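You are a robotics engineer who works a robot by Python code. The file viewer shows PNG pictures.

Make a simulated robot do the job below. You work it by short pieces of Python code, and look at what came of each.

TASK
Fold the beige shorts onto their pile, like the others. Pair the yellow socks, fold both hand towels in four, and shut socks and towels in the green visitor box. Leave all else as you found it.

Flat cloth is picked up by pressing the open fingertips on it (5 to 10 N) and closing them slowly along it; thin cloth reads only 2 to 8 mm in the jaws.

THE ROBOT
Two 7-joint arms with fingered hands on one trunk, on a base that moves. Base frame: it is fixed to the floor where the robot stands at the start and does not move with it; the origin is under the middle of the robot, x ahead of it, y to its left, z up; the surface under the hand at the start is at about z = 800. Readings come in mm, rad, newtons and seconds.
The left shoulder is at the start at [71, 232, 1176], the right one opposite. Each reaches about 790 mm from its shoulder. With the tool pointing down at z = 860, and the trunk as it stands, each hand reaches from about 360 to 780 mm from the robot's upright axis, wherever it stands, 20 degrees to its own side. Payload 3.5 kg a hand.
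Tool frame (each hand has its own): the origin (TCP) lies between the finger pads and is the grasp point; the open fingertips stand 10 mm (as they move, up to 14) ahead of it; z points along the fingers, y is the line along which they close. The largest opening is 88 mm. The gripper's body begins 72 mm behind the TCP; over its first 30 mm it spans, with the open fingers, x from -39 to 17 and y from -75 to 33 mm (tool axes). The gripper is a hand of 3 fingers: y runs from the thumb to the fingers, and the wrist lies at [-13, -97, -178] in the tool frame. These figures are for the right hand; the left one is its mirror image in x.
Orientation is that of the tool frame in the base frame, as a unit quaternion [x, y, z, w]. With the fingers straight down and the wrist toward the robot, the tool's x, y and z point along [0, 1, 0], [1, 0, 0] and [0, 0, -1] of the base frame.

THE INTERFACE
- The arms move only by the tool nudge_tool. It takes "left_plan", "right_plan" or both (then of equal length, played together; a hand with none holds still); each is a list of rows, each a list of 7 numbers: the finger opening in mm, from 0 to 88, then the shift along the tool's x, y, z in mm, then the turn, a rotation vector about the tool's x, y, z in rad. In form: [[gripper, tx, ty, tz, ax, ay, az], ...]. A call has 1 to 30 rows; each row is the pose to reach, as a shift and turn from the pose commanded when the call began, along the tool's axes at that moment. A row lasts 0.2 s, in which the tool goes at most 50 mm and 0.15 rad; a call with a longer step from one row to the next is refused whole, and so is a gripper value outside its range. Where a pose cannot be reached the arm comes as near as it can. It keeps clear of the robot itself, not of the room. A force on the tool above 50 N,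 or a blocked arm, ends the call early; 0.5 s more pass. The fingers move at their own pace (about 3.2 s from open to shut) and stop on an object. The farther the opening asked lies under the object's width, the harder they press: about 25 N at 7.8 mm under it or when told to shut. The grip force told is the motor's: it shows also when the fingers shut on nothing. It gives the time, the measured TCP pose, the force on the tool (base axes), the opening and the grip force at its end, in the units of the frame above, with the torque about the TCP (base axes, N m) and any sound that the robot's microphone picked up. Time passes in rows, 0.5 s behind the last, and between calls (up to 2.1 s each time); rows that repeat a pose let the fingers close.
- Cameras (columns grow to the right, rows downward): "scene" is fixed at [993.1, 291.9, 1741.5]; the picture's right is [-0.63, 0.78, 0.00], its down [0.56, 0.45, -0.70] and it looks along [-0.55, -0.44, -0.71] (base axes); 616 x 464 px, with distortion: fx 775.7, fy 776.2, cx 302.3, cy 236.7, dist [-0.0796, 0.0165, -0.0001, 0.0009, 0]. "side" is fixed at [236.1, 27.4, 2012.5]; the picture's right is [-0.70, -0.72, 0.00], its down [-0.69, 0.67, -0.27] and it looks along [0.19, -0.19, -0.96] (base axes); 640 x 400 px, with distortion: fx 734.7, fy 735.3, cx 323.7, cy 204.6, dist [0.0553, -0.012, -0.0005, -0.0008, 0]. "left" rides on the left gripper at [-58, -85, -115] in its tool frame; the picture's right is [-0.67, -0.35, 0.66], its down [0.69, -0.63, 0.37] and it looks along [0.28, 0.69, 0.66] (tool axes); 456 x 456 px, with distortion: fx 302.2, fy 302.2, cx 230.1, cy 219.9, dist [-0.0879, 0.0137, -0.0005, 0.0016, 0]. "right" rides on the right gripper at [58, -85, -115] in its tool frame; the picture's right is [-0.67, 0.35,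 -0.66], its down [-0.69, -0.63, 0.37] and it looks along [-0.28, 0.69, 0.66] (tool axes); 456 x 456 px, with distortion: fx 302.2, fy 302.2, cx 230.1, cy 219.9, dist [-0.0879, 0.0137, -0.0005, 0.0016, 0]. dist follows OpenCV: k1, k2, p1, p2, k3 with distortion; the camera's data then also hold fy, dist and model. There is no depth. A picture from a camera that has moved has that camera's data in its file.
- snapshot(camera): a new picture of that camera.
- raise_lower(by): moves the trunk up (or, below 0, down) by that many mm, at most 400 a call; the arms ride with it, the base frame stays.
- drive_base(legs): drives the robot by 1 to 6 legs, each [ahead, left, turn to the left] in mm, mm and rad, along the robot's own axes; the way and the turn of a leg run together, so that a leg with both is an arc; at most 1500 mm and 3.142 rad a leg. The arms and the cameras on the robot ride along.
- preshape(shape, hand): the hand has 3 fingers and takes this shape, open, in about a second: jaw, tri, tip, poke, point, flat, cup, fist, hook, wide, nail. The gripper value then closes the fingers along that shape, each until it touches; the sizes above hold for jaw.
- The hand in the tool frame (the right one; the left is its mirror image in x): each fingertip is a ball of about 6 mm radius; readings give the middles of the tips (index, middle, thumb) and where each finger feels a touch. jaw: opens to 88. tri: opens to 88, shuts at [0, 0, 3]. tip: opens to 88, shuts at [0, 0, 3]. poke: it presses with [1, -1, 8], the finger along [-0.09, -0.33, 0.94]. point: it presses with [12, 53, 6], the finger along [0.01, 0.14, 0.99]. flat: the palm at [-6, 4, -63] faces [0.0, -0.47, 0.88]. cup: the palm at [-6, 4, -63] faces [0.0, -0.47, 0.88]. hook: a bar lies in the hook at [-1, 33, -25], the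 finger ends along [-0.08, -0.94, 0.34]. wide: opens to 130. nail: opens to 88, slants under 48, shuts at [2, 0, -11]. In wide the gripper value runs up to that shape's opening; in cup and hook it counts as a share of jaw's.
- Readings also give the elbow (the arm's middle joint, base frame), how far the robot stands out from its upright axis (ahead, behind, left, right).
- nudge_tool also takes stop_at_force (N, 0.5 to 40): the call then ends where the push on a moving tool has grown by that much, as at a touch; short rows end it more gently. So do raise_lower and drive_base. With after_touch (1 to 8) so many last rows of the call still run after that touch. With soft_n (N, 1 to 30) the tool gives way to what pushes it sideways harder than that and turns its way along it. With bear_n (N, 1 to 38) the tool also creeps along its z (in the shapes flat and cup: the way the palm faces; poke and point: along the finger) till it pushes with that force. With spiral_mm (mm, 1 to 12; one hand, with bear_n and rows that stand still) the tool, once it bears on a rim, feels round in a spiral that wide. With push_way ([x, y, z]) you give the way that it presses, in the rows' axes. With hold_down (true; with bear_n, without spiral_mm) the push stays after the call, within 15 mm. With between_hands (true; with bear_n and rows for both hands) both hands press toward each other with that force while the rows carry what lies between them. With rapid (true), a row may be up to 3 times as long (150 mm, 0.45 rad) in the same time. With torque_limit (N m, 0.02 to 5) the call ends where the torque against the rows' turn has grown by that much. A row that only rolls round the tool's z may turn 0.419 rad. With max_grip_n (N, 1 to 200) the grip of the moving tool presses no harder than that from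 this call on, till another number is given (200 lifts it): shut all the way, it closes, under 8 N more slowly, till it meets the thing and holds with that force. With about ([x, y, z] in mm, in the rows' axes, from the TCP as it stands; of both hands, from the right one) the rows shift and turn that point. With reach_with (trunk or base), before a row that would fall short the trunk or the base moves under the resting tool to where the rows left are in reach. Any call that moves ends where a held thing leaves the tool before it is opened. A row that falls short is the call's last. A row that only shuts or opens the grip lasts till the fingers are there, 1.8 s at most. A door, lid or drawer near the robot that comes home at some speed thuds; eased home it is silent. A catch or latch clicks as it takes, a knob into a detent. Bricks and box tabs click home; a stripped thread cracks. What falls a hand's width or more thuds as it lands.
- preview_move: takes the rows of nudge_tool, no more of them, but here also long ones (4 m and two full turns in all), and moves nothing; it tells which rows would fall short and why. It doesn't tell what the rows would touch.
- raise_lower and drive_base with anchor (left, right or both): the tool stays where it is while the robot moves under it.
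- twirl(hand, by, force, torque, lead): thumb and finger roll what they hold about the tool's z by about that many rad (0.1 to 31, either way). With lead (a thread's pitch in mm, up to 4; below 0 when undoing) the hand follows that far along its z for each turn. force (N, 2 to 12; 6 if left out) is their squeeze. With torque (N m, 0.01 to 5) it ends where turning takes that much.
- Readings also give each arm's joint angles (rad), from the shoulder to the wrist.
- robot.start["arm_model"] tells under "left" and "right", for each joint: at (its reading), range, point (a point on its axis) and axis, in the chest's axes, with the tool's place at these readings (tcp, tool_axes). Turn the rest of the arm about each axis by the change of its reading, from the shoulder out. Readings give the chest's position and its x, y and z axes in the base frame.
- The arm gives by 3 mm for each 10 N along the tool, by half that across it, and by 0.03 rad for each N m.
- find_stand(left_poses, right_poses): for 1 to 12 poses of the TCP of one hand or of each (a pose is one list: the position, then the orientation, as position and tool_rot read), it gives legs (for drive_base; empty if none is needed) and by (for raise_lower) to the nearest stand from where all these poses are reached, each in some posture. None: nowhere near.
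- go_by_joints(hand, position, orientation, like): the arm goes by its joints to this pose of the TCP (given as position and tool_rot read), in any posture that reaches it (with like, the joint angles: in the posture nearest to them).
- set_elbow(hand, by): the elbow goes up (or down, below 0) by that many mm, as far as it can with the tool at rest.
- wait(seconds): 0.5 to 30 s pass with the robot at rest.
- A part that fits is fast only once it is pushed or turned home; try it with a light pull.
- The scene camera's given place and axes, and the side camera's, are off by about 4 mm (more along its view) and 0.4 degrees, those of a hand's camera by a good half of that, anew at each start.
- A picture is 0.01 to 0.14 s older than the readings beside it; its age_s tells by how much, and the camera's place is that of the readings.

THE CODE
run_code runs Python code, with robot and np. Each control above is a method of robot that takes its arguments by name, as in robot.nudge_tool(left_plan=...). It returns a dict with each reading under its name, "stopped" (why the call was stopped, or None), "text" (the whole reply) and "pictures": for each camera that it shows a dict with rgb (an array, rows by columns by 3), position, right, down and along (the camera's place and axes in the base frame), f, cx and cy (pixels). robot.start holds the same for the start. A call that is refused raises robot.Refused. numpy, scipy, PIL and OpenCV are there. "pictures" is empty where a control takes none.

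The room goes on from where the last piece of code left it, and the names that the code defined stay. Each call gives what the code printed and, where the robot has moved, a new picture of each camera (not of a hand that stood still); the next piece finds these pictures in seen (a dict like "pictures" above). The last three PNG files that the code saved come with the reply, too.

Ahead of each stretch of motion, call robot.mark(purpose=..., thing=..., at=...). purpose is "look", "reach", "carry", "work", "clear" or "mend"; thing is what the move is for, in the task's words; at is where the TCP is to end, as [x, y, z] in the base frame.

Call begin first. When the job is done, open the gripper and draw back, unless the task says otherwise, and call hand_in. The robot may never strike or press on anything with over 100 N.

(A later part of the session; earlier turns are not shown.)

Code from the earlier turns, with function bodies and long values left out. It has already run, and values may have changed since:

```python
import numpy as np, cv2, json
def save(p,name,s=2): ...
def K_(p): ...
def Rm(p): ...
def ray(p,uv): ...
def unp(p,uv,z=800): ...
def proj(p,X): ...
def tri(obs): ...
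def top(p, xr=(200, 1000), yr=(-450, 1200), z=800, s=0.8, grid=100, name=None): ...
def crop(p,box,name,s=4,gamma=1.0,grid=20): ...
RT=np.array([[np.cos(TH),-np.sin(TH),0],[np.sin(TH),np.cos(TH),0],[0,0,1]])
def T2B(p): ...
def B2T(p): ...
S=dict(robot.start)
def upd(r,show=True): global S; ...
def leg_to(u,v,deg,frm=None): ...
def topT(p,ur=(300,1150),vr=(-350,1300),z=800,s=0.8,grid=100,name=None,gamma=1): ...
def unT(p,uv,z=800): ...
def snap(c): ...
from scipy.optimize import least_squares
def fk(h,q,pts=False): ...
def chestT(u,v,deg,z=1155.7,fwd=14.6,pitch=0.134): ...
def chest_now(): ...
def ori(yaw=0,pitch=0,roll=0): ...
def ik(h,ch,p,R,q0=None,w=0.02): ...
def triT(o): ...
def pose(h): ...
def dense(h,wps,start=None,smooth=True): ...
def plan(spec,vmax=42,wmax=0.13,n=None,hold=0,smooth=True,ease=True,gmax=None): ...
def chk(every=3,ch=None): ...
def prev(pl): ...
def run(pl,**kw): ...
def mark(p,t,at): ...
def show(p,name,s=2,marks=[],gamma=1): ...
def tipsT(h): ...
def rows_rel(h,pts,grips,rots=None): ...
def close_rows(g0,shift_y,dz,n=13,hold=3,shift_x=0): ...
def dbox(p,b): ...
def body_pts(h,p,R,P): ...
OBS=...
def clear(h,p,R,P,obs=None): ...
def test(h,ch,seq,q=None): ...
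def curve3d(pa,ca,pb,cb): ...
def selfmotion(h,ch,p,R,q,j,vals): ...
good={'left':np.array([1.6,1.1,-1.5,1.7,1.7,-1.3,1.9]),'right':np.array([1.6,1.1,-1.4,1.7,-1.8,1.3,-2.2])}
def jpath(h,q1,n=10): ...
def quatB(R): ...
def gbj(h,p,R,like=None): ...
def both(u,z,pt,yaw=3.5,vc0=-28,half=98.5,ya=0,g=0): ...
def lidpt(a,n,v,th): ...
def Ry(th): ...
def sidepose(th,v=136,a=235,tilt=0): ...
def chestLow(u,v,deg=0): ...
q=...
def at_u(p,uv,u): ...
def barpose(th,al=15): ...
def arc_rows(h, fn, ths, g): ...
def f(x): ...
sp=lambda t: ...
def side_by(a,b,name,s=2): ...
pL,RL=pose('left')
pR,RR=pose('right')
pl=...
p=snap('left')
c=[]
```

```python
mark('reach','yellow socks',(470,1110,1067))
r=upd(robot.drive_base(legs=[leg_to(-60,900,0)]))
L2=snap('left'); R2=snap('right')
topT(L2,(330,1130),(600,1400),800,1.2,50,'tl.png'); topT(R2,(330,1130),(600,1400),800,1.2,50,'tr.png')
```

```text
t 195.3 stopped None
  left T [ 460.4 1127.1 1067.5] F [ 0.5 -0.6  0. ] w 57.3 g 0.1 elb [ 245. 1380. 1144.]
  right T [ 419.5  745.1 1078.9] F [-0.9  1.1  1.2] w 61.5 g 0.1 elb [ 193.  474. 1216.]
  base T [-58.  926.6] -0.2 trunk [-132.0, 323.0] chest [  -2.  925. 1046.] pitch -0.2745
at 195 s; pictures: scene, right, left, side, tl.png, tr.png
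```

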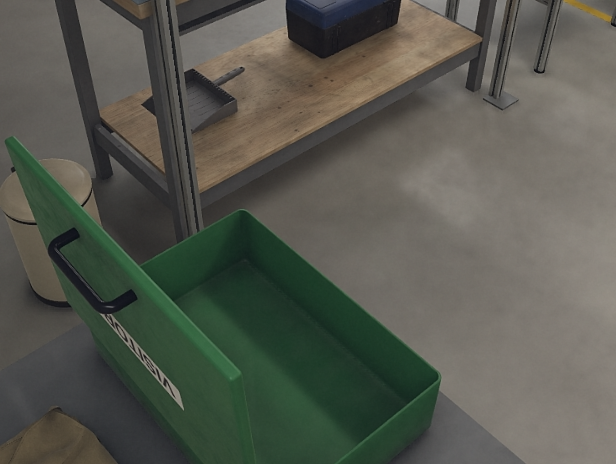

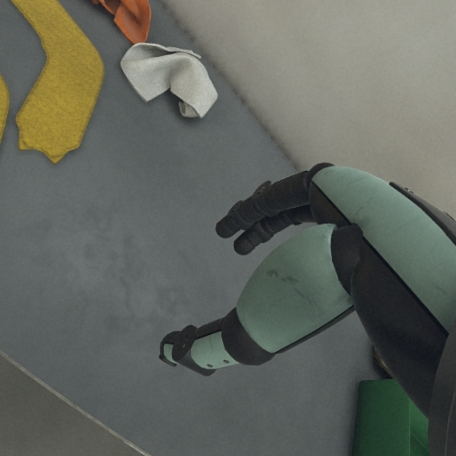

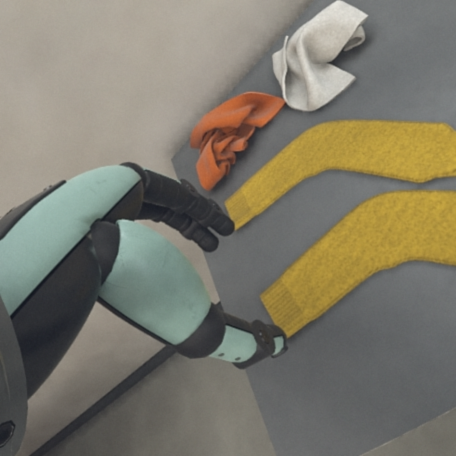

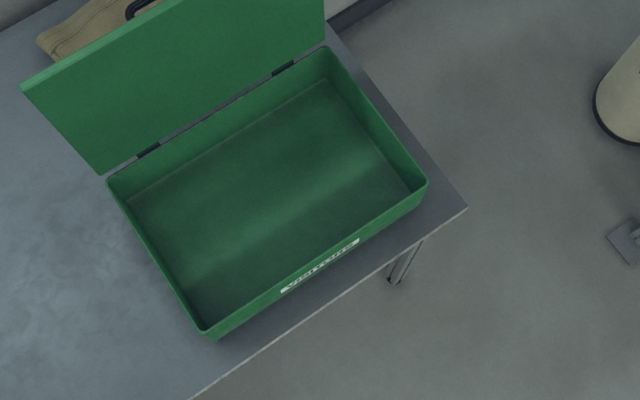

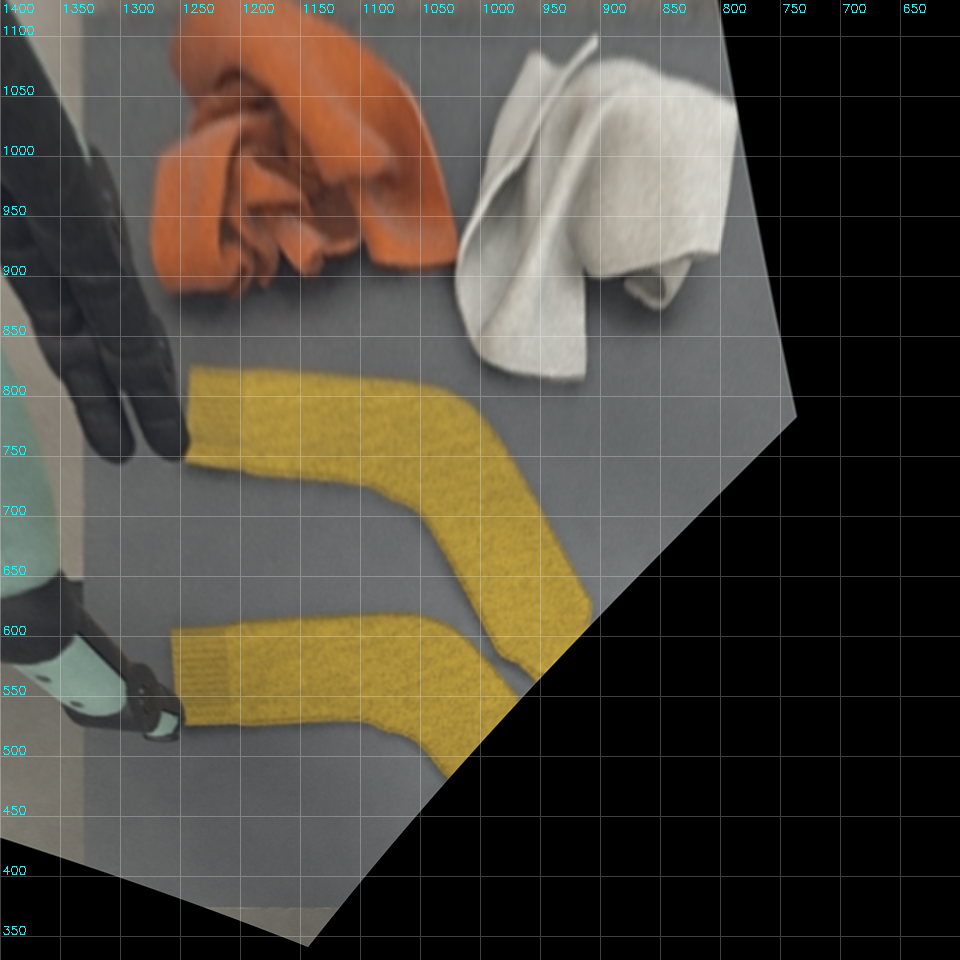

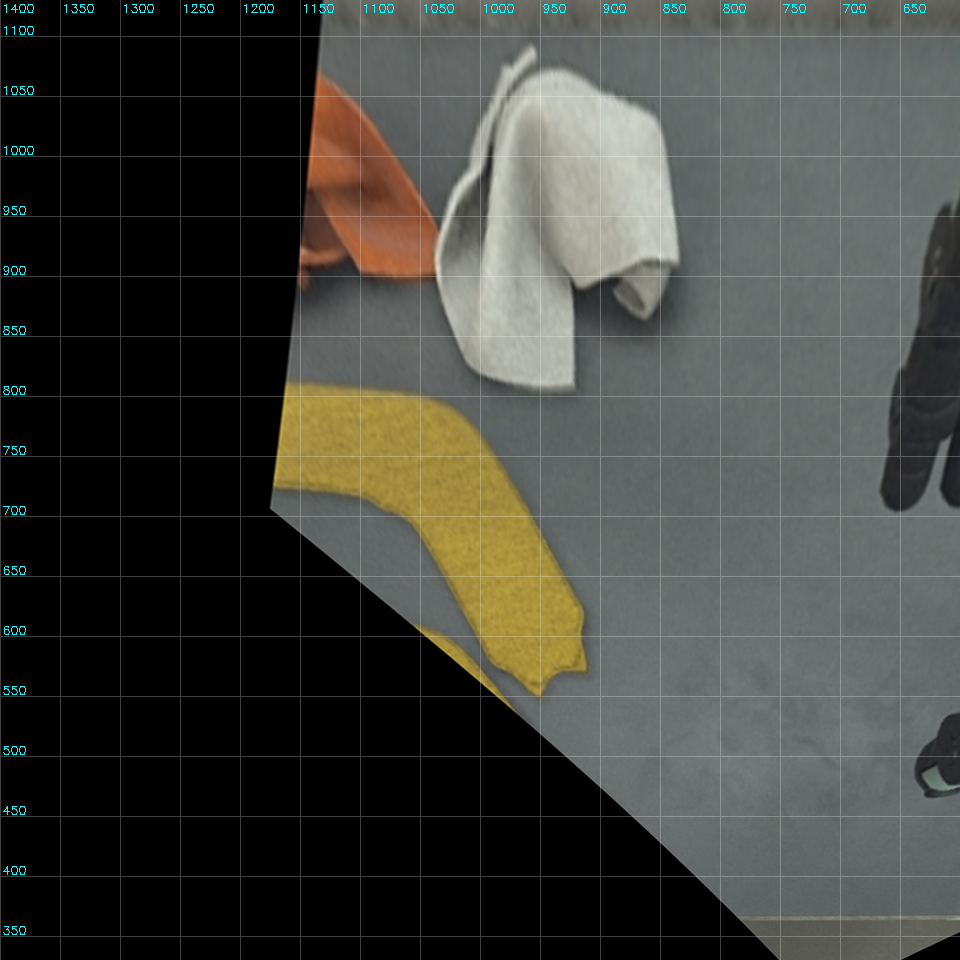

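```python
def grid_img(p,ur,vr,z,s=1.0):
    us=np.arange(ur[1],ur[0],-1/s); vs=np.arange(vr[1],vr[0],-1/s)
    U,V=np.meshgrid(us,vs,indexing='ij')
    P=np.stack([U.ravel(),V.ravel(),np.full(U.size,z)],1)@RT.T
    uv=proj(p,P).reshape(*U.shape,2).astype(np.float32)
    dep=((P-np.array(p['position']))@np.array(p['along'])).reshape(U.shape)
    im=cv2.remap(np.asarray(p['rgb']).astype(np.uint8),uv[...,0],uv[...,1],cv2.INTER_LINEAR)
    H,W=np.asarray(p['rgb']).shape[:2]
    ok=(uv[...,0]>1)&(uv[...,0]<W-2)&(uv[...,1]>1)&(uv[...,1]<H-2)&(dep>0)
    return im,ok,U,V
def yellow(im):
    h=cv2.cvtColor(im,cv2.COLOR_RGB2HSV); return (h[...,0]>17)&(h[...,0]<35)&(h[...,1]>90)
im,ok,U,V=grid_img(L2,(330,900),(850,1300),803)
m=yellow(im)&ok
from scipy import ndimage as ndi
lab,n=ndi.label(m); sz=ndi.sum(m,lab,range(1,n+1)); idx=np.argsort(-sz)[:2]+1
cs=[(U[lab==i].mean(),i) for i in idx]; cs.sort(); near=lab==cs[0][1]; far=lab==cs[1][1]
inner=ndi.binary_erosion(ok,iterations=4)
def edge(mm): 
    e=mm&~ndi.binary_erosion(mm)&inner; return np.stack([U[e],V[e]],1)
En,Ef=edge(near),edge(far)
from scipy.spatial import cKDTree
tr=cKDTree(Ef)
def xf(x,P): 
    c,s=np.cos(x[2]),np.sin(x[2]); return (P-[570,1100])@np.array([[c,s],[-s,c]])+[570+x[0],1100+x[1]]
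res=least_squares(lambda x: tr.query(xf(x,En))[0],[200,0,-0.1],loss='soft_l1',x_scale=[1,1,0.005])
X=res.x; print(X,np.degrees(X[2]),np.mean(res.fun))
def xinv(x,P):
    c,s=np.cos(x[2]),np.sin(x[2]); return (np.asarray(P,float)-[570+x[0],1100+x[1]])@np.array([[c,-s],[s,c]])+[570,1100]
farpts=np.array([[783,1240],[780,1205],[748,1035],[625,962],[580,940]])
print(xinv(X,farpts).round())
import matplotlib; matplotlib.use('Agg'); import matplotlib.pyplot as plt
plt.figure(figsize=(7,8)); plt.plot(Ef[:,1],Ef[:,0],'.',ms=2); plt.plot(En[:,1],En[:,0],'.',ms=2); q=xf(X,En); plt.plot(q[:,1],q[:,0],'r.',ms=1); q=xinv(X,Ef); plt.plot(q[:,1],q[:,0],'g.',ms=1)
plt.gca().invert_xaxis(); plt.axis('equal'); plt.grid(); plt.savefig('reg.png')
crop(L2,(170,0,380,200),'cl.png',5); crop(R2,(70,0,240,140),'cr.png',6)
```

```text
[ 1.95173425e+02 -9.78940392e+00 -1.36257131e-01] -7.806958539302401 0.7306069819434691
[[ 567. 1251.]
 [ 569. 1216.]
 [ 560. 1043.]
 [ 449.  954.]
 [ 407.  926.]]
Traceback (most recent call last):
  File "code89", line 32, in <module>
    import matplotlib; matplotlib.use('Agg'); import matplotlib.pyplot as plt
    ^^^^^^^^^^^^^^^^^
ModuleNotFoundError: No module named 'matplotlib'
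at 195 s; pictures: none, as the robot has not moved
```

```python
crop(L2,(170,0,380,200),'cl.png',5); crop(R2,(70,0,240,140),'cr.png',6)
print(xf(X,np.array([[568,1195],[465,967.]])))
ch=chestLow(20,1060)
for yawL,yawR in [(0,0),(-30,20),(-90,35)]:
    print(yawL,yawR)
    test('left',ch,[((568,1195,900),ori(yawL)),((568,1195,810),ori(yawL)),((778,1185,810),ori(yawL-8))])
    test('right',ch,[((465,967,900),ori(yawR)),((465,967,810),ori(yawR)),((643,973,810),ori(yawR-8))])
```

```text
[[ 776.09637226 1184.60174618]
 [ 643.0804586   972.70609565]]
0 0
left (568, 1195, 900) err 0.0 0.0 [ 1.54  1.07 -1.04  2.07  1.55 -1.83  1.9 ] el [ 377. 1477. 1049.] wr [ 471. 1208. 1078.] {}
left (568, 1195, 810) err 0.0 0.0 [ 1.36  1.01 -1.12  2.05  1.27 -1.69  1.88] el [ 371. 1477.  995.] wr [ 471. 1208.  988.] {'table': (45, 'hand2')}
left (778, 1185, 810) err 0.0 0.0 [ 1.56  0.56 -1.04  0.84  1.32 -1.16  0.84] el [ 429. 1343.  997.] wr [ 684. 1211.  988.] {'table': (45, 'hand2')}
right (465, 967, 900) err 0.0 0.0 [ 2.06  1.08 -1.59  2.41 -2.55  1.68 -1.78] el [ 378.  679. 1161.] wr [ 368.  954. 1078.] {}
right (465, 967, 810) err 0.0 0.0 [ 1.92  0.96 -1.79  2.38 -2.83  1.62 -1.59] el [ 403.  699. 1115.] wr [368. 954. 988.] {'table': (45, 'hand2')}
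right (643, 973, 810) err 0.0 0.0 [ 1.85  0.81 -1.67  1.65 -2.54  1.36 -1.91] el [ 421.  734. 1086.] wr [545. 974. 988.] {'table': (45, 'hand2')}
-30 20
left (568, 1195, 900) err 0.0 0.0 [ 1.38  1.13 -0.86  2.02  1.59 -1.47  1.1 ] el [ 355. 1502. 1025.] wr [ 490. 1254. 1078.] {}
left (568, 1195, 810) err 0.0 0.0 [ 1.19  1.06 -0.91  2.    1.32 -1.33  1.06] el [ 344. 1501.  972.] wr [ 490. 1254.  988.] {'table': (45, 'hand2')}
left (778, 1185, 810) err 0.0 0.0 [ 1.54  0.47 -0.73  0.57  1.59 -1.19 -0.08] el [ 430. 1321.  990.] wr [ 709. 1255.  988.] {'table': (45, 'hand2')}
right (465, 967, 900) err 0.0 0.0 [ 1.99  1.21 -1.55  2.42 -2.47  1.38 -2.05] el [ 357.  644. 1149.] wr [ 378.  922. 1078.] {}
right (465, 967, 810) err 0.0 0.0 [ 1.77  1.1  -1.66  2.39 -2.81  1.36 -1.92] el [ 380.  654. 1091.] wr [378. 922. 988.] {'table': (45, 'hand2')}
right (643, 973, 810) err 0.0 0.0 [ 1.75  0.9  -1.56  1.68 -2.46  1.12 -2.23] el [ 411.  703. 1069.] wr [551. 940. 988.] {'table': (45, 'hand2')}
-90 35
left (568, 1195, 900) err 0.0 0.0 [ 1.18  0.73 -0.34  1.6   2.24 -2.07  0.01] el [ 377. 1434.  932.] wr [ 581. 1292. 1078.] {}
left (568, 1195, 810) err 0.0 0.0 [ 1.    0.63 -0.31  1.58  2.03 -1.99 -0.18] el [ 350. 1422.  876.] wr [ 581. 1292.  988.] {'table': (45, 'hand2')}
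left (778, 1185, 810) err 41.0 0.2 [ 1.71  0.41 -1.18  0.2   2.56 -1.55 -1.21] el [ 436. 1287. 1023.] wr [ 722. 1280.  994.] {'table': (45, 'hand2')}
right (465, 967, 900) err 0.0 0.0 [ 1.95  1.28 -1.54  2.4  -2.32  1.13 -2.31] el [ 343.  626. 1144.] wr [ 393.  901. 1078.] {}
right (465, 967, 810) err 0.0 0.0 [ 1.72  1.18 -1.62  2.37 -2.67  1.1  -2.16] el [ 364.  632. 1086.] wr [393. 901. 988.] {'table': (45, 'hand2')}
right (643, 973, 810) err 0.0 0.0 [ 1.72  0.94 -1.54  1.65 -2.26  0.93 -2.53] el [ 405.  690. 1066.] wr [562. 918. 988.] {'table': (45, 'hand2')}
at 195 s; pictures: cl.png, cr.png
```

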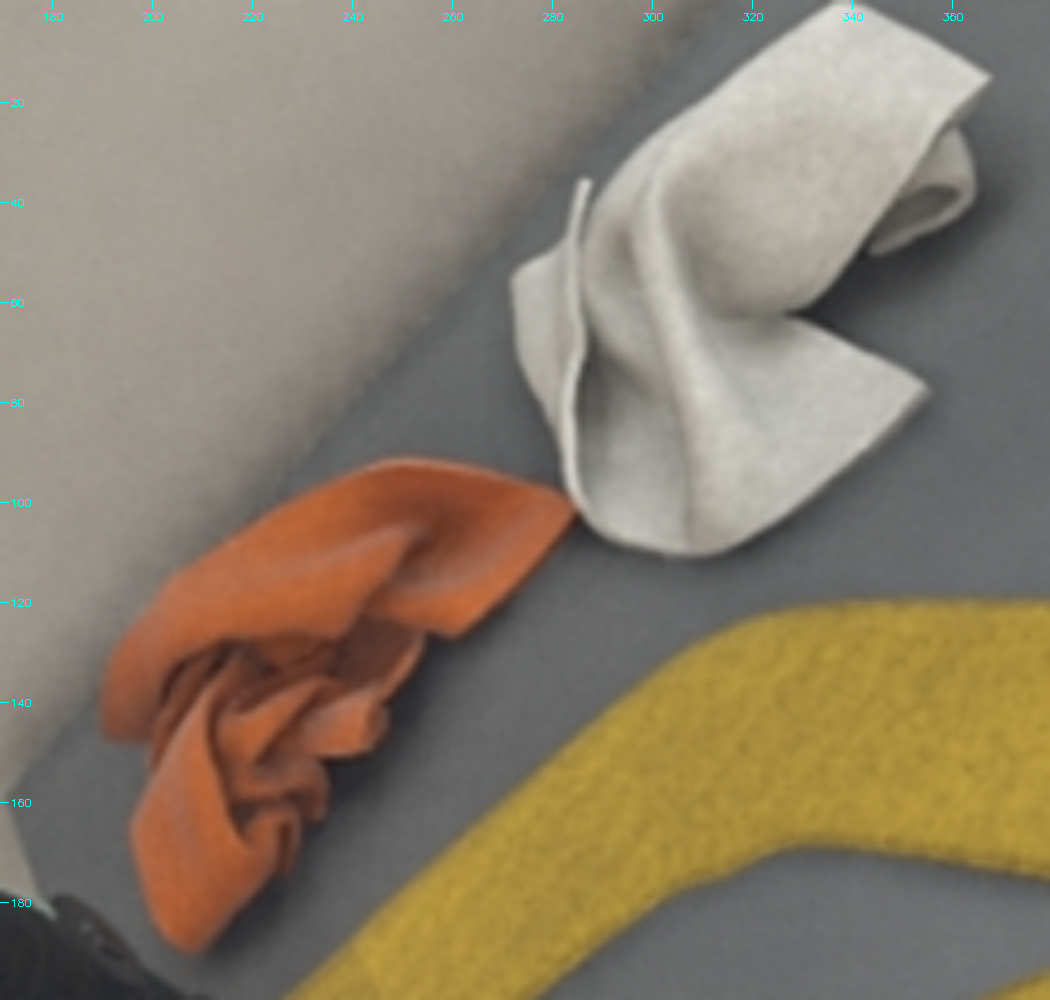

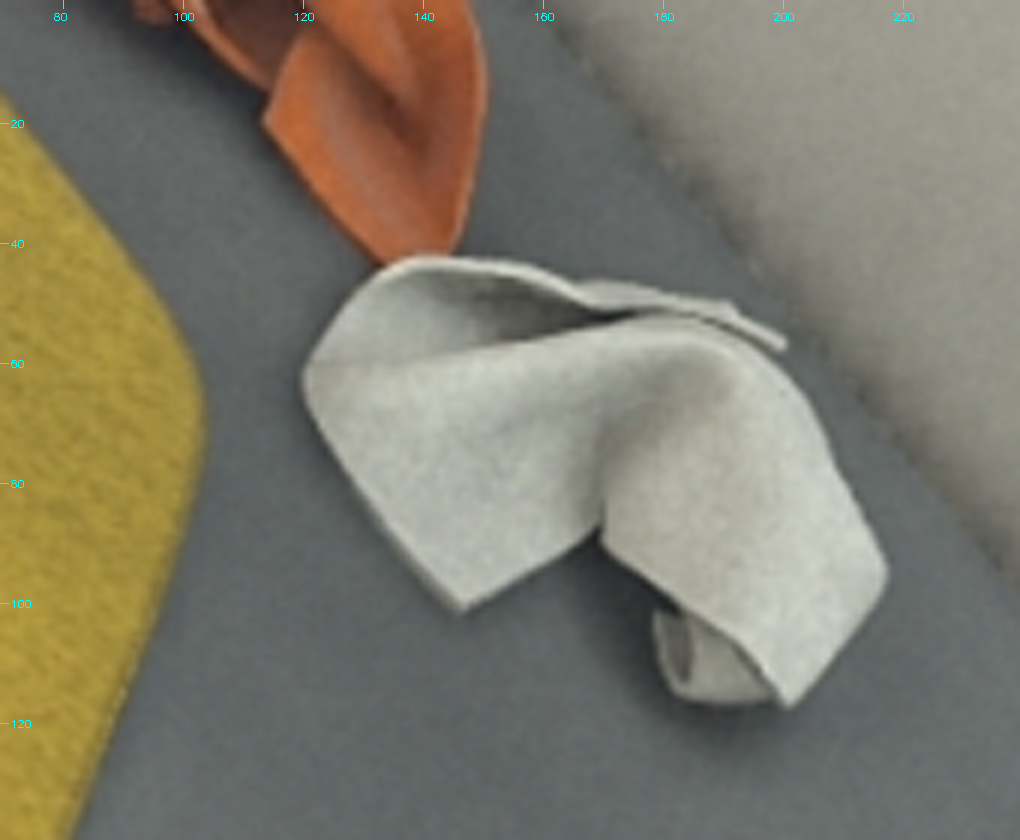

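```python
gL=np.array([779,1196.]); gR=np.array([612,960.])
mark('reach','far yellow sock',(*gL,825))
r=upd(robot.drive_base(legs=[leg_to(28,1068,0)]))
pL,RL=pose('left'); pR,RR=pose('right')
L3=snap('left'); R3=snap('right')
pl=plan({'left':[((gL[0]-25,gL[1]+8,900),ori(0),46),((*gL,826),ori(0),46)],'right':[((gR[0]-12,gR[1]-8,900),ori(0),46),((*gR,826),ori(0),46)]})
prev(pl); chk(4)
```

```text
t 197.2 stopped None
  left T [ 546.3 1273.9 1066.6] F [-0.8  0.9  0.8] w 57.3 g 0.0 elb [ 329. 1523. 1144.]
  right T [ 507.3  891.8 1078.9] F [0.2 1.3 1.1] w 61.5 g 0.1 elb [ 281.  618. 1216.]
  base T [  26.8 1072.3] -0.2 trunk [-132.0, 323.0] chest [  85. 1070. 1046.] pitch -0.2753
rows 11 every row is in reach
left fingertips at the last pose, as now bent (base frame): [[1006.0, 1034.0, 824.0], [1007.0, 1048.0, 824.0], [936.0, 1051.0, 825.0]]
right fingertips at the last pose, as now bent (base frame): [[802.0, 842.0, 823.0], [800.0, 826.0, 824.0], [731.0, 848.0, 824.0]]
left 0 [ 557. 1270. 1063.] err 0.0 [ 1.84  1.32 -0.91  2.    2.07 -2.03  1.81] el [ 341. 1519. 1137.] wr [ 459. 1279. 1241.]
left 4 [ 688. 1226.  985.] err 0.0 [ 1.71  0.95 -0.95  1.53  1.65 -1.8   1.49] el [ 412. 1445. 1076.] wr [ 590. 1237. 1163.]
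left 8 [ 768. 1199.  865.] err 0.0 [ 1.61  0.66 -1.01  1.07  1.33 -1.42  1.17] el [ 437. 1376. 1017.] wr [ 671. 1212. 1043.]
left 10 [ 779. 1196.  826.] err 0.0 [ 1.57  0.59 -1.04  0.96  1.27 -1.3   1.11] el [ 438. 1360. 1000.] wr [ 682. 1209. 1004.]
right 0 [ 512.  895. 1075.] err 0.0 [ 2.39  1.45 -1.51  2.14 -2.03  1.65 -2.46] el [ 289.  623. 1215.] wr [ 416.  878. 1253.]
right 4 [570. 932. 989.] err 0.0 [ 2.19  1.24 -1.58  2.05 -2.21  1.48 -2.23] el [ 350.  659. 1190.] wr [ 473.  918. 1167.]
right 8 [607. 957. 865.] err 0.0 [ 1.95  1.03 -1.66  1.94 -2.47  1.34 -1.99] el [ 400.  692. 1128.] wr [ 510.  944. 1043.]
right 10 [612. 960. 826.] err 0.0 [ 1.88  0.98 -1.68  1.9  -2.55  1.3  -1.93] el [ 409.  700. 1105.] wr [ 515.  947. 1004.]
at 197 s; pictures: scene, right, left, side
```

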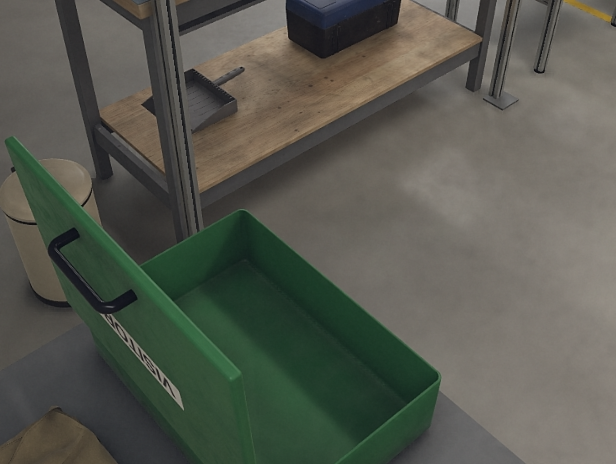

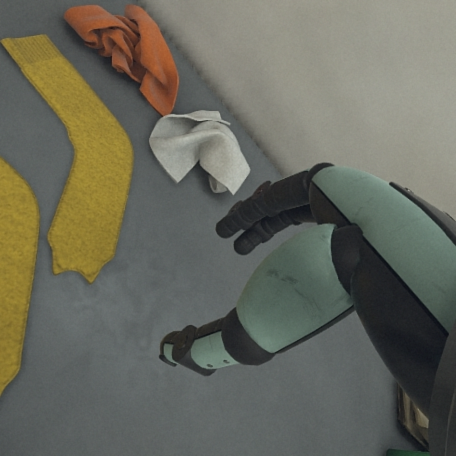

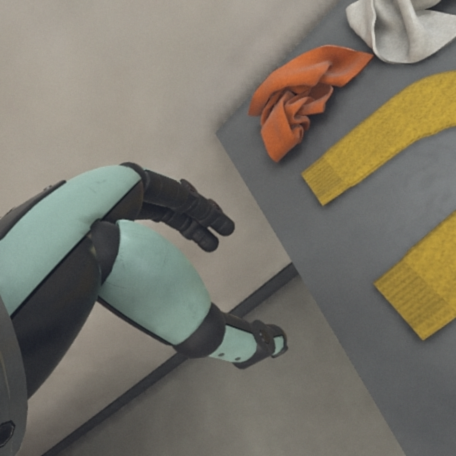

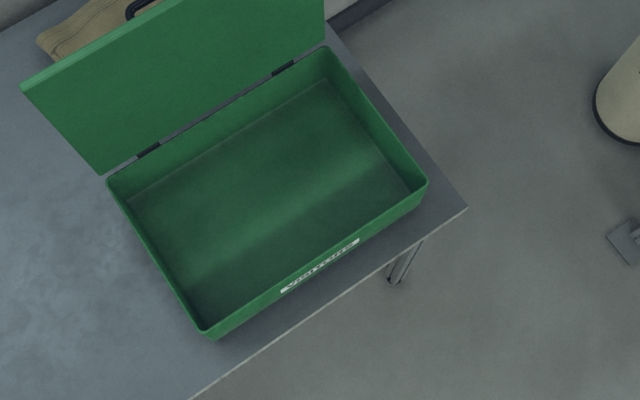

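```python
r=run(pl)
L4=snap('left'); R4=snap('right')
topT(R3,(330,1130),(700,1400),803,1.2,50,'tr.png')
def tips_marks(h,z=803):
    t=np.array(tipsT(h)); return [(a[0],a[1],z) for a in t]
show(L4,'l.png',2,tips_marks('left')); show(R4,'r.png',2,tips_marks('right'))
print(tipsT('left'),tipsT('right'))
```

```text
t 200.5 stopped None
  left T [ 779.4 1194.1  826.8] F [ 1.5 -0.8 -0.3] w 46.2 g 0.0 elb [ 436. 1361.  999.]
  right T [611.9 959.2 827.3] F [-0.2  2.1  0.5] w 45.6 g 0.2 elb [ 407.  697. 1107.]
  base T [  26.6 1072.2] -0.2 trunk [-132.0, 323.0] chest [  85. 1068. 1046.] pitch -0.2756
   ["left joints allow a turn about the tool's z of: [0.873, -0.873]", "right joints allow a turn about the tool's z of: [5.76, -0.698]"]
[[ 808.52593511 1188.98839426  824.47859441]
 [ 808.12979826 1203.19155329  823.41871269]
 [ 749.52763979 1194.60463951  824.80865312]] [[641.1779531  963.79344945 824.12855182]
 [640.65410587 949.99493722 823.80198753]
 [582.96944378 959.79897434 824.2822126 ]]
at 201 s; pictures: scene, right, left, side, tr.png, l.png, r.png
```

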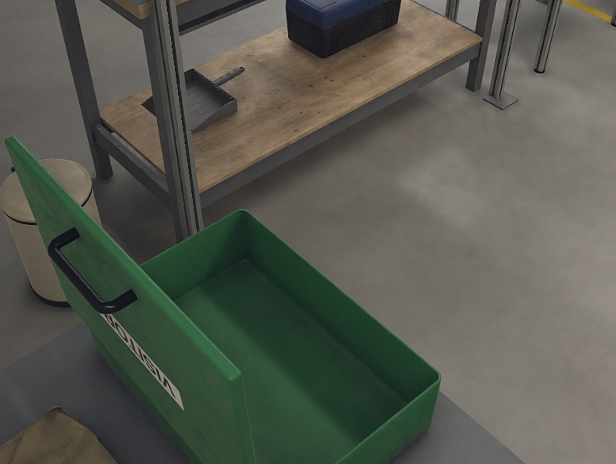

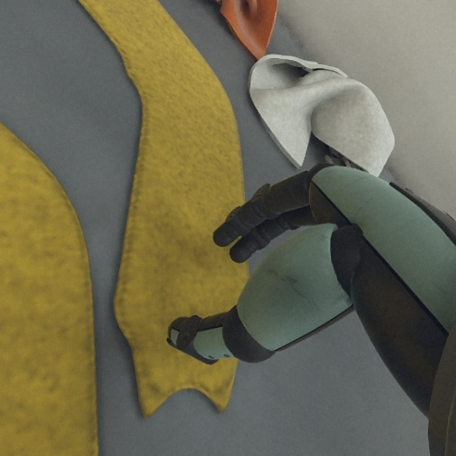

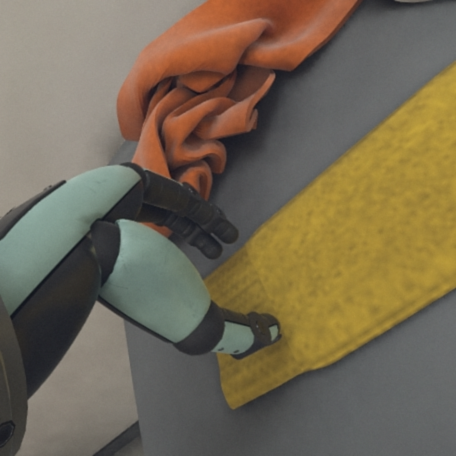

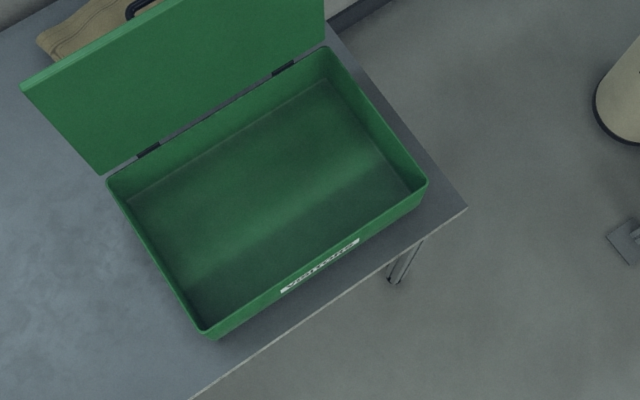

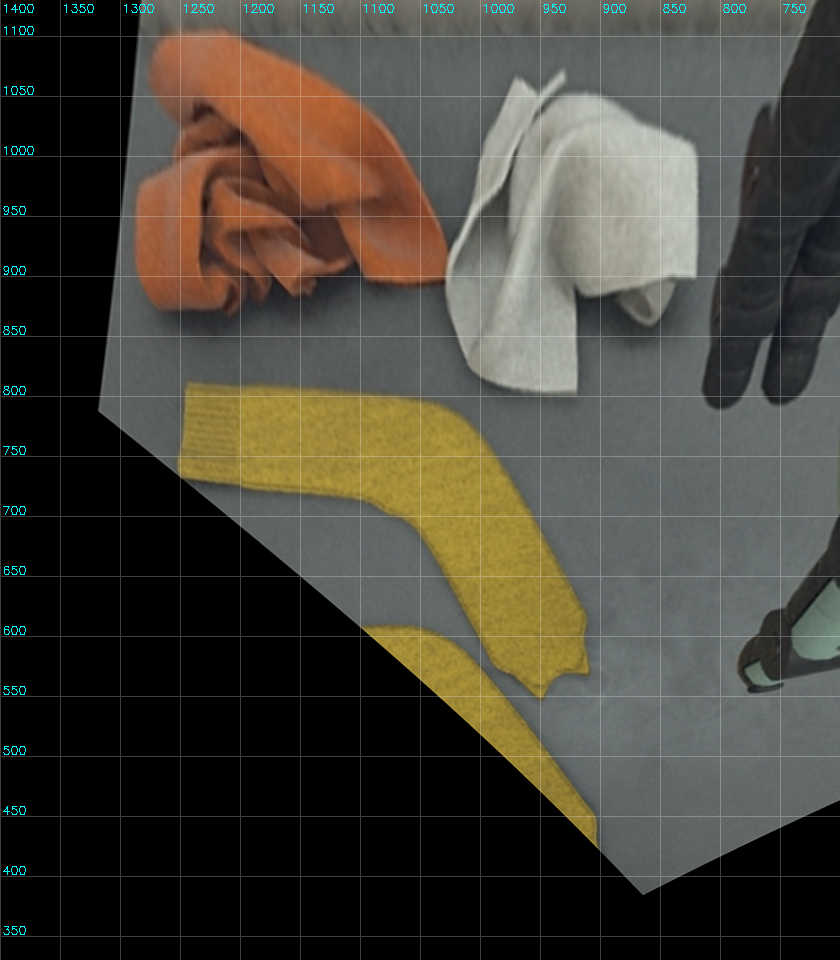

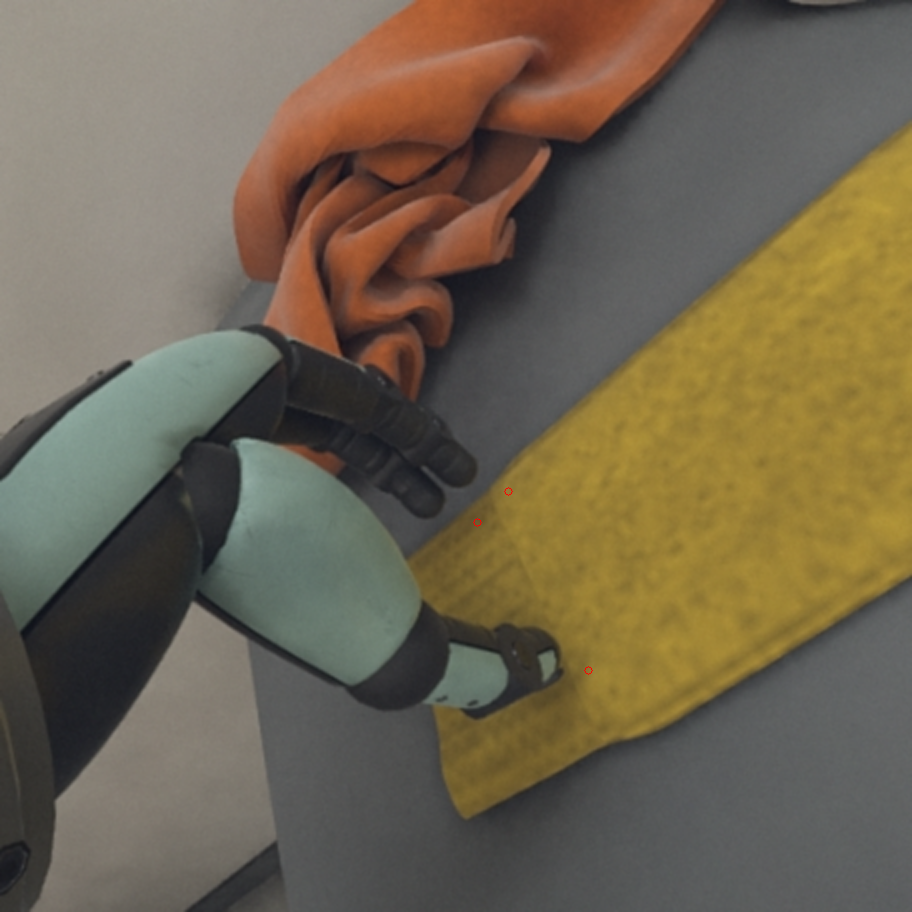

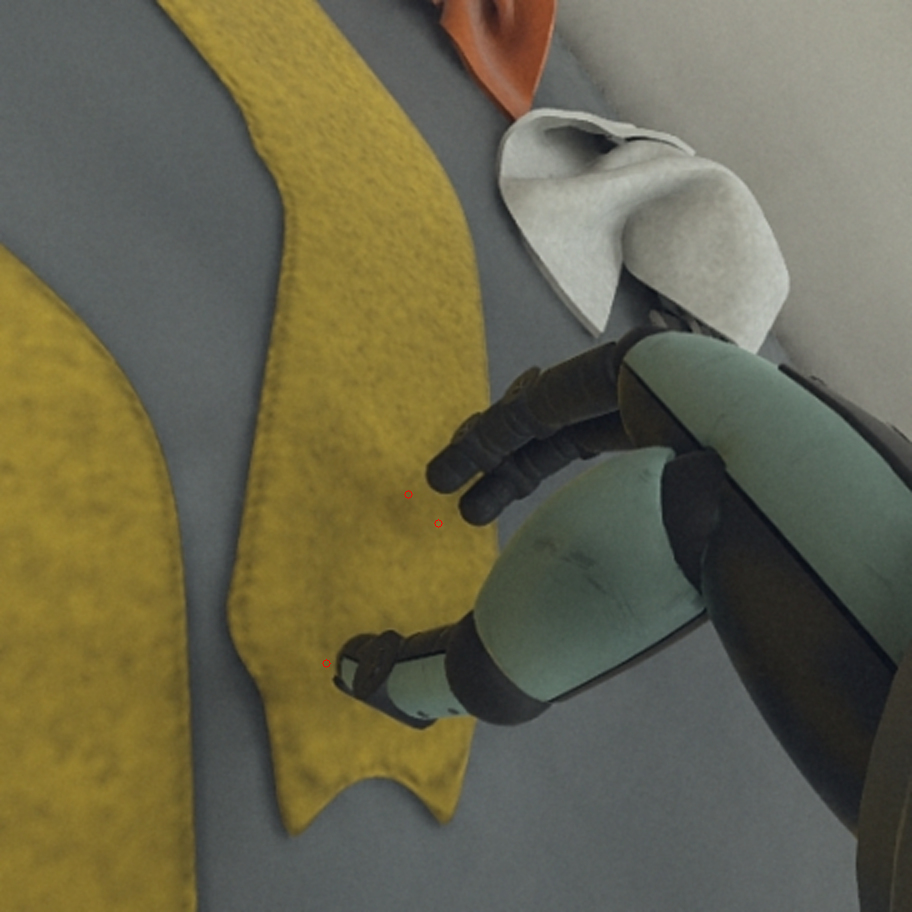

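```python
def descend(tg,g,z0=816,z1=804,step=1.5,f=5):
    # tg: {hand:(u,v)}; glide to z0, then short rows down to the touch
    pl={}
    for h,t in tg.items():
        p,_=pose(h); zz0=z0[h] if isinstance(z0,dict) else z0
        pts=[p+(np.array([*t,zz0])-p)*k for k in (0.35,0.7,1.0)]
        n=int(round(((z0['left'] if isinstance(z0,dict) else z0)-z1)/step))
        pts+=[np.array([*t,zz0-step*i]) for i in range(1,n+1)]
        pl[h+'_plan']=rows_rel(h,pts,[g]*len(pts))
    return run(pl,stop_at_force=f)
mark('reach','far yellow sock',(772,1196,812))
r=descend({'left':(772,1196),'right':(607,959)},46)
```

```text
t 202.8 stopped stopped in row 9 (right hand): the force on the tool changed by as much as was asked; the commanded pose now lies on the row's line, as far along as the tool got
  left T [ 771.8 1196.2  811.7] F [ 0.6 -0.2  1.2] w 46.2 g 0.1 elb [ 431. 1368.  989.]
  right T [607.1 960.2 811.7] F [-0.   1.3  2.4] w 45.9 g 0.1 elb [ 409.  699. 1099.]
  base T [  26.6 1072.1] -0.2 trunk [-132.0, 323.0] chest [  85. 1068. 1046.] pitch -0.2752
   ["left joints allow a turn about the tool's z of: [0.873, -0.873]", "right joints allow a turn about the tool's z of: [5.585, -0.873]", "stopped in row 9 (right hand): the force on the tool changed by as much as was asked; the commanded pose now lies on the row's line, as far along as the tool got"]
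at 203 s; pictures: scene, right, left, side
```

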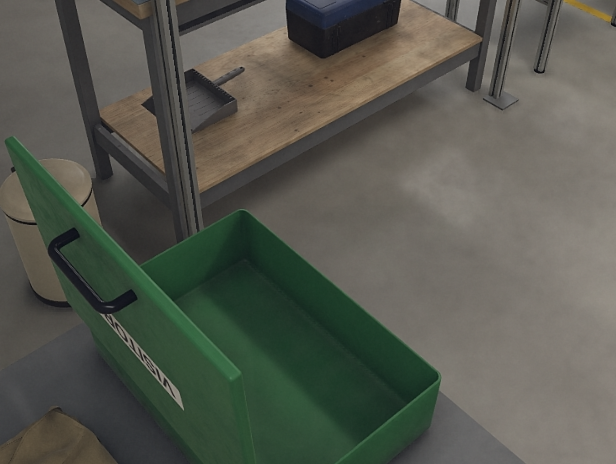

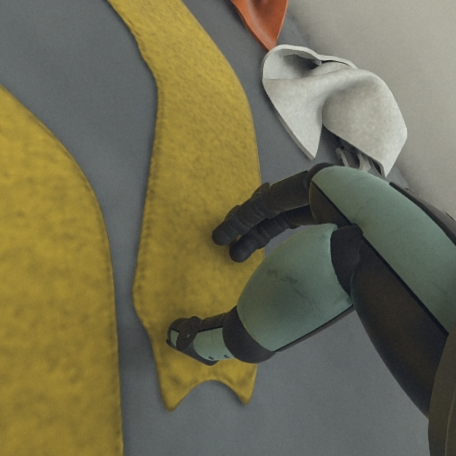

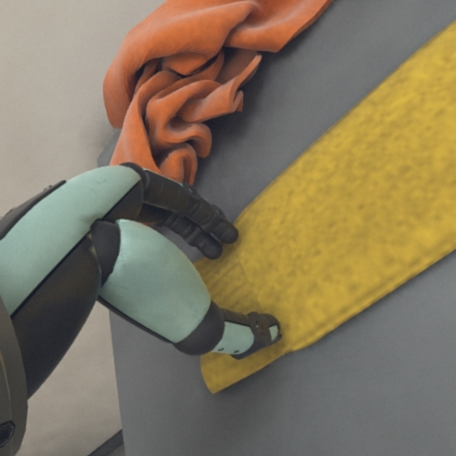

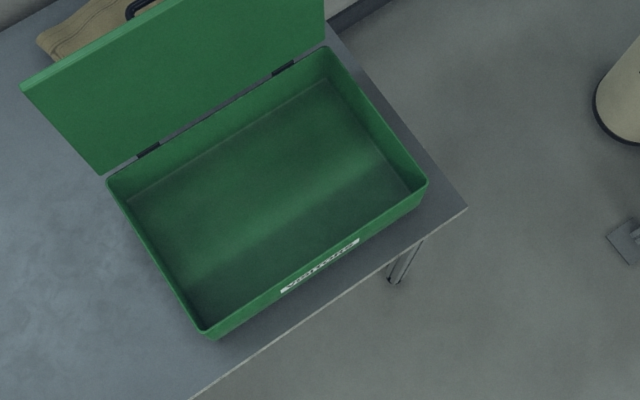

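```python
mark('work','far yellow sock (pinch)',(772,1196,810))
r=run({'left_plan':close_rows(46,0,1.8,n=10),'right_plan':close_rows(46,0,1.6,n=10)})
print(S['left_fingertips'],S['right_fingertips'])
L5=snap('left'); R5=snap('right')
```

```text
t 207.0 stopped None
  left T [ 771.2 1195.8  810.9] F [-1.  -0.4  4.1] w 5.9 g 24.4 elb [ 431. 1368.  988.]
  right T [607.  959.7 811.2] F [-0.2 -0.4  3.5] w 6.1 g 25.5 elb [ 409.  698. 1098.]
  base T [  26.6 1072.2] -0.2 trunk [-132.0, 323.0] chest [  84. 1068. 1046.] pitch -0.2744
   ['left_mean force: [-0.34, -0.16, 2.72]', 'right_mean force: [0.79, 0.05, 2.95]', "left joints allow a turn about the tool's z of: [0.873, -0.873]", "right joints allow a turn about the tool's z of: [5.585, -0.873]"]
[[-7.7, 5.6, 2.7], [8.2, 7.1, 2.6], [0.8, -2.5, -0.4]] [[7.0, 6.9, 2.4], [-8.9, 9.7, 3.3], [-1.6, -0.9, -1.1]]
at 207 s; pictures: scene, right, left, side
```

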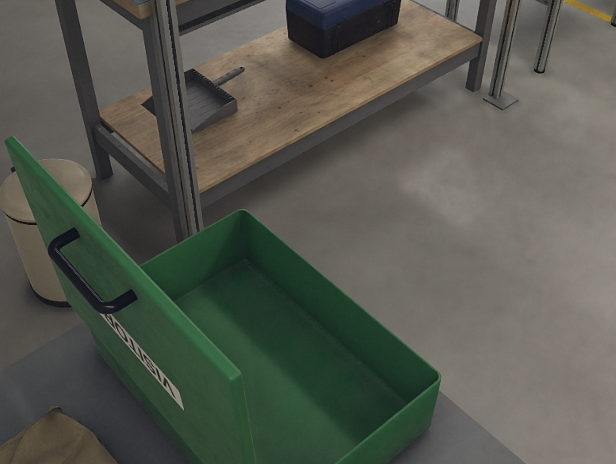

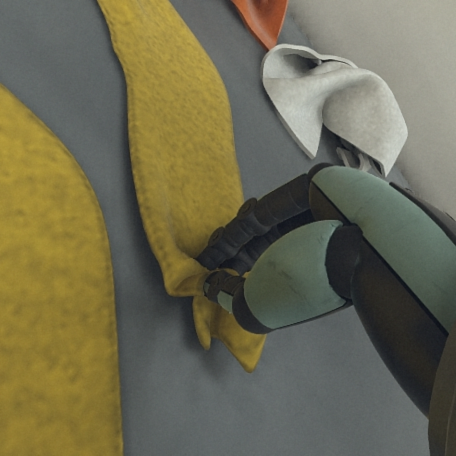

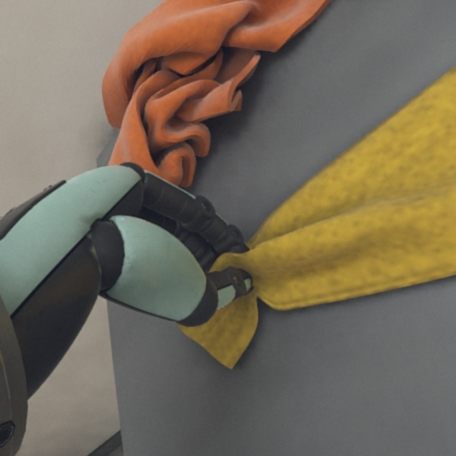

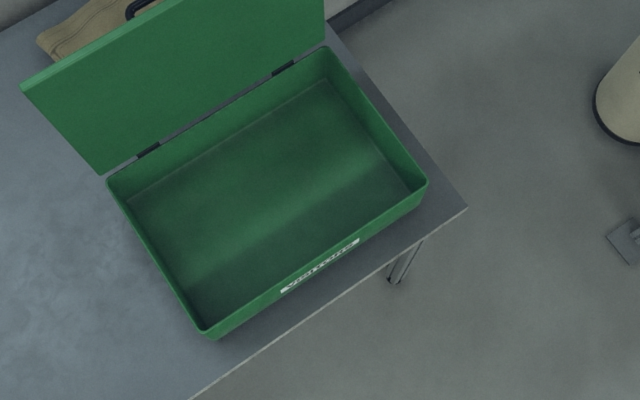

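```python
for p,pts in [(L3,[(375,283),(423,340),(302,173),(323,205)]),(L4,[(233,408)]),(L2,[(260,295),(288,338),(225,203)])]:
    print([unT(p,uv,803).round()[:2].tolist() for uv in pts])
print(xinv(X,[[772,1196],[607,960]]))
# right camera: register the near sock's outer edge against the far sock seen by the same camera
def edges_of(p,ur=(330,900),vr=(850,1300)):
    im,ok,U,V=grid_img(p,ur,vr,803); m=yellow(im)&ok; lab,n=ndi.label(m); sz=ndi.sum(m,lab,range(1,n+1)); idx=np.argsort(-sz)[:2]+1
    inner=ndi.binary_erosion(ok,iterations=4); out=[]
    for i in sorted(idx,key=lambda i:U[lab==i].mean()):
        mm=ndi.binary_fill_holes(lab==i); e=mm&~ndi.binary_erosion(mm)&inner; out.append(np.stack([U[e],V[e]],1))
    return out
En3,Ef3=edges_of(R3); En4,_=edges_of(R4)
tr=cKDTree(Ef3); print(np.percentile(tr.query(xf(X,En3))[0],[50,90]),np.percentile(tr.query(xf(X,En4))[0],[50,90]))
res=least_squares(lambda x: np.r_[tr.query(xf(x,np.vstack([En3,En4])))[0],(x-X)*[1,1,300]],X,loss='soft_l1',x_scale=[1,1,0.005]); print(res.x, xinv(res.x,[[772,1196],[607,960]]))
```

```text
[[602.0, 1253.0], [523.0, 1249.0], [818.0, 1235.0], [741.0, 1242.0]]
[[738.0, 1245.0]]
[[604.0, 1254.0], [524.0, 1243.0], [816.0, 1239.0]]
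[[ 562.39330354 1205.736173  ]
 [ 430.97990243  949.51065123]]
[0.61743083 1.69243166] [2.21936651 2.8262692 ]
[ 1.92882885e+02 -9.38161789e+00 -1.28862471e-01] [[ 565.49933916 1205.67947405]
 [ 432.19484755  950.43270616]]
at 207 s; pictures: none, as the robot has not moved
```

```python
pL,RL=pose('left'); pR,RR=pose('right')
tL=np.array([563,1205.5]); tR=np.array([431.5,950])
def way(p,t):
    out=[]
    for f,z in [(0.08,850),(0.3,872),(0.62,866),(0.9,832),(1.0,815)]:
        out.append(((*(p[:2]+(t-p[:2])*f),z),ori(7.7*f),0))
    return out
pl=plan({'left':way(pL,tL),'right':way(pR,tR)},vmax=20)
prev(pl)
mark('carry','far yellow sock onto its mate',(*tL,815))
r=run(pl); print(S['left_joint angles'],S['right_joint angles'])
L5=snap('left'); R5=snap('right')
```

```text
rows 15 right hand would fall short: row 14, 15 (row 14: joint 3, 4, 5 at its end (1 is at the shoulder); short by 8.0 mm and 0.0 rad; the last pose is in reach with the trunk moved by 50.0 mm; with reach_with the robot looks for a place from which the rows are in reach)
left fingertips at the last pose, as now bent (base frame): [[766.0, 1086.0, 811.0], [768.0, 1101.0, 811.0], [758.0, 1093.0, 813.0]]
right fingertips at the last pose, as now bent (base frame): [[594.0, 868.0, 812.0], [596.0, 854.0, 811.0], [586.0, 860.0, 815.0]]
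t 211.2 stopped None
  left T [ 567.  1205.8  816.9] F [-0.   0.6 -0.1] w 4.9 g 24.9 elb [ 379. 1481.  990.]
  right T [441.9 951.5 821.6] F [-1.9  0.4  1.4] w 5.6 g 24.9 elb [ 360.  828. 1272.]
  base T [  26.6 1072.1] -0.2 trunk [-132.0, 323.0] chest [  84. 1068. 1046.] pitch -0.2745
   ['right hand out of reach, approached as far as the arm can: row 14 (row 14: joint 3, 4, 5 at its end (1 is at the shoulder); short by 8.0 mm and 0.0 rad)', "left joints allow a turn about the tool's z of: [2.793, -0.524]", "right joints allow a turn about the tool's z of: [5.934, 0.0]"]
[1.344, 0.991, -1.068, 2.103, 1.347, -1.899, 2.098] [2.641, 0.639, -2.55, 2.519, -2.862, 0.951, -0.721]
at 211 s; pictures: scene, right, left, side
```

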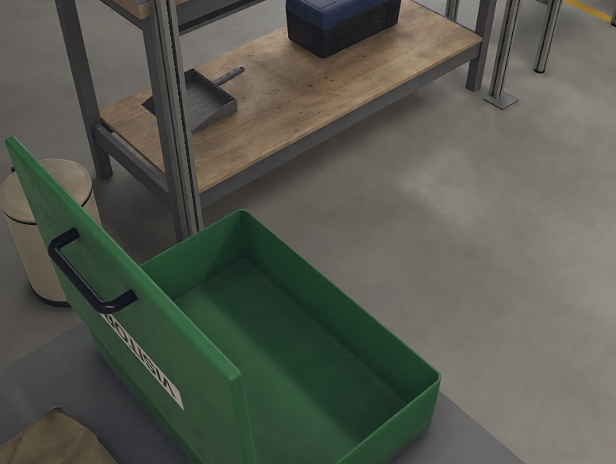

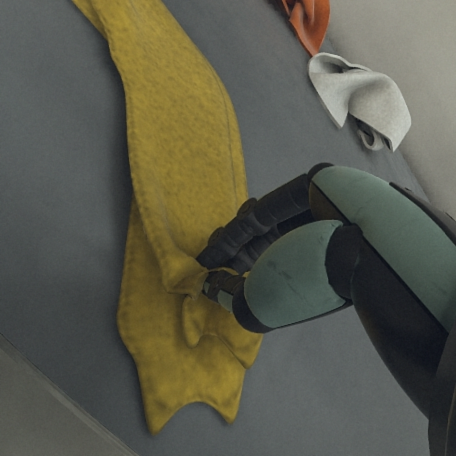

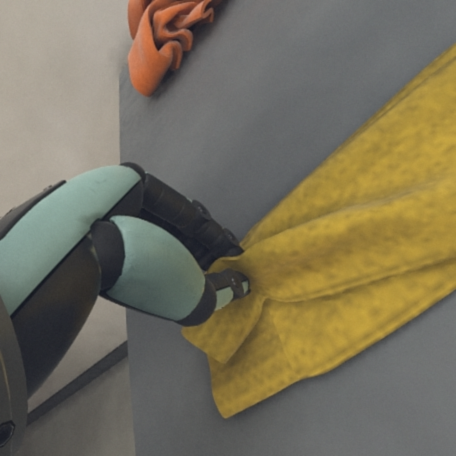

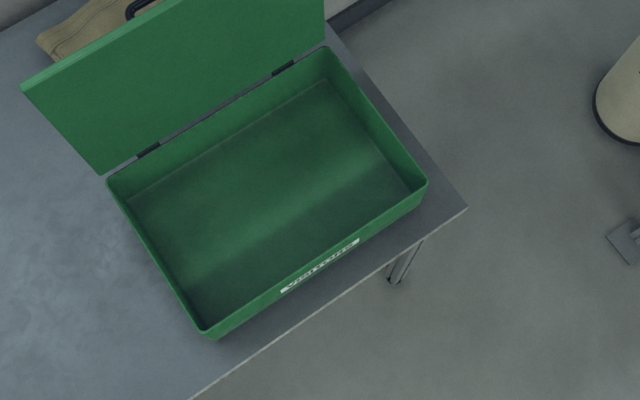

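```python
def ok(pl):
    t=robot.preview_move(**pl)['text']; good_='every row is in reach' in t
    print('rows',len(next(iter(pl.values()))),t.split('\n')[0][:400]); return good_
pl=plan({'left':[((563,1205.5,814.5),ori(7.7),0)],'right':[((431.5,950,815),ori(7.7,-8),0)]},vmax=8)
for k in pl:
    last=pl[k][-1]
    pl[k]+=[[g]+last[1:] for g in (8,16,24,32,40,46,46)]
if ok(pl):
    r=run(pl); print(S['right_joint angles'])
```

```text
rows 11 every row is in reach
t 215.1 stopped None
  left T [ 562.8 1206.1  814.9] F [-0.3 -0.1 -0.2] w 44.9 g 0.1 elb [ 379. 1481.  989.]
  right T [431.4 950.7 817.1] F [1.7 1.3 6.5] w 48.5 g 0.0 elb [ 363.  802. 1267.]
  base T [  26.7 1072.2] -0.2 trunk [-132.0, 323.0] chest [  83. 1069. 1046.] pitch -0.2742
   ['left_mean force: [-0.21, -0.27, 0.06]', 'right_mean force: [0.78, 1.37, 4.53]', "left joints allow a turn about the tool's z of: [2.967, -0.524]", "right joints allow a turn about the tool's z of: [5.061, -0.873]"]
[2.608, 0.728, -2.501, 2.485, -2.648, 0.834, -0.918]
at 215 s; pictures: scene, right, left, side
```

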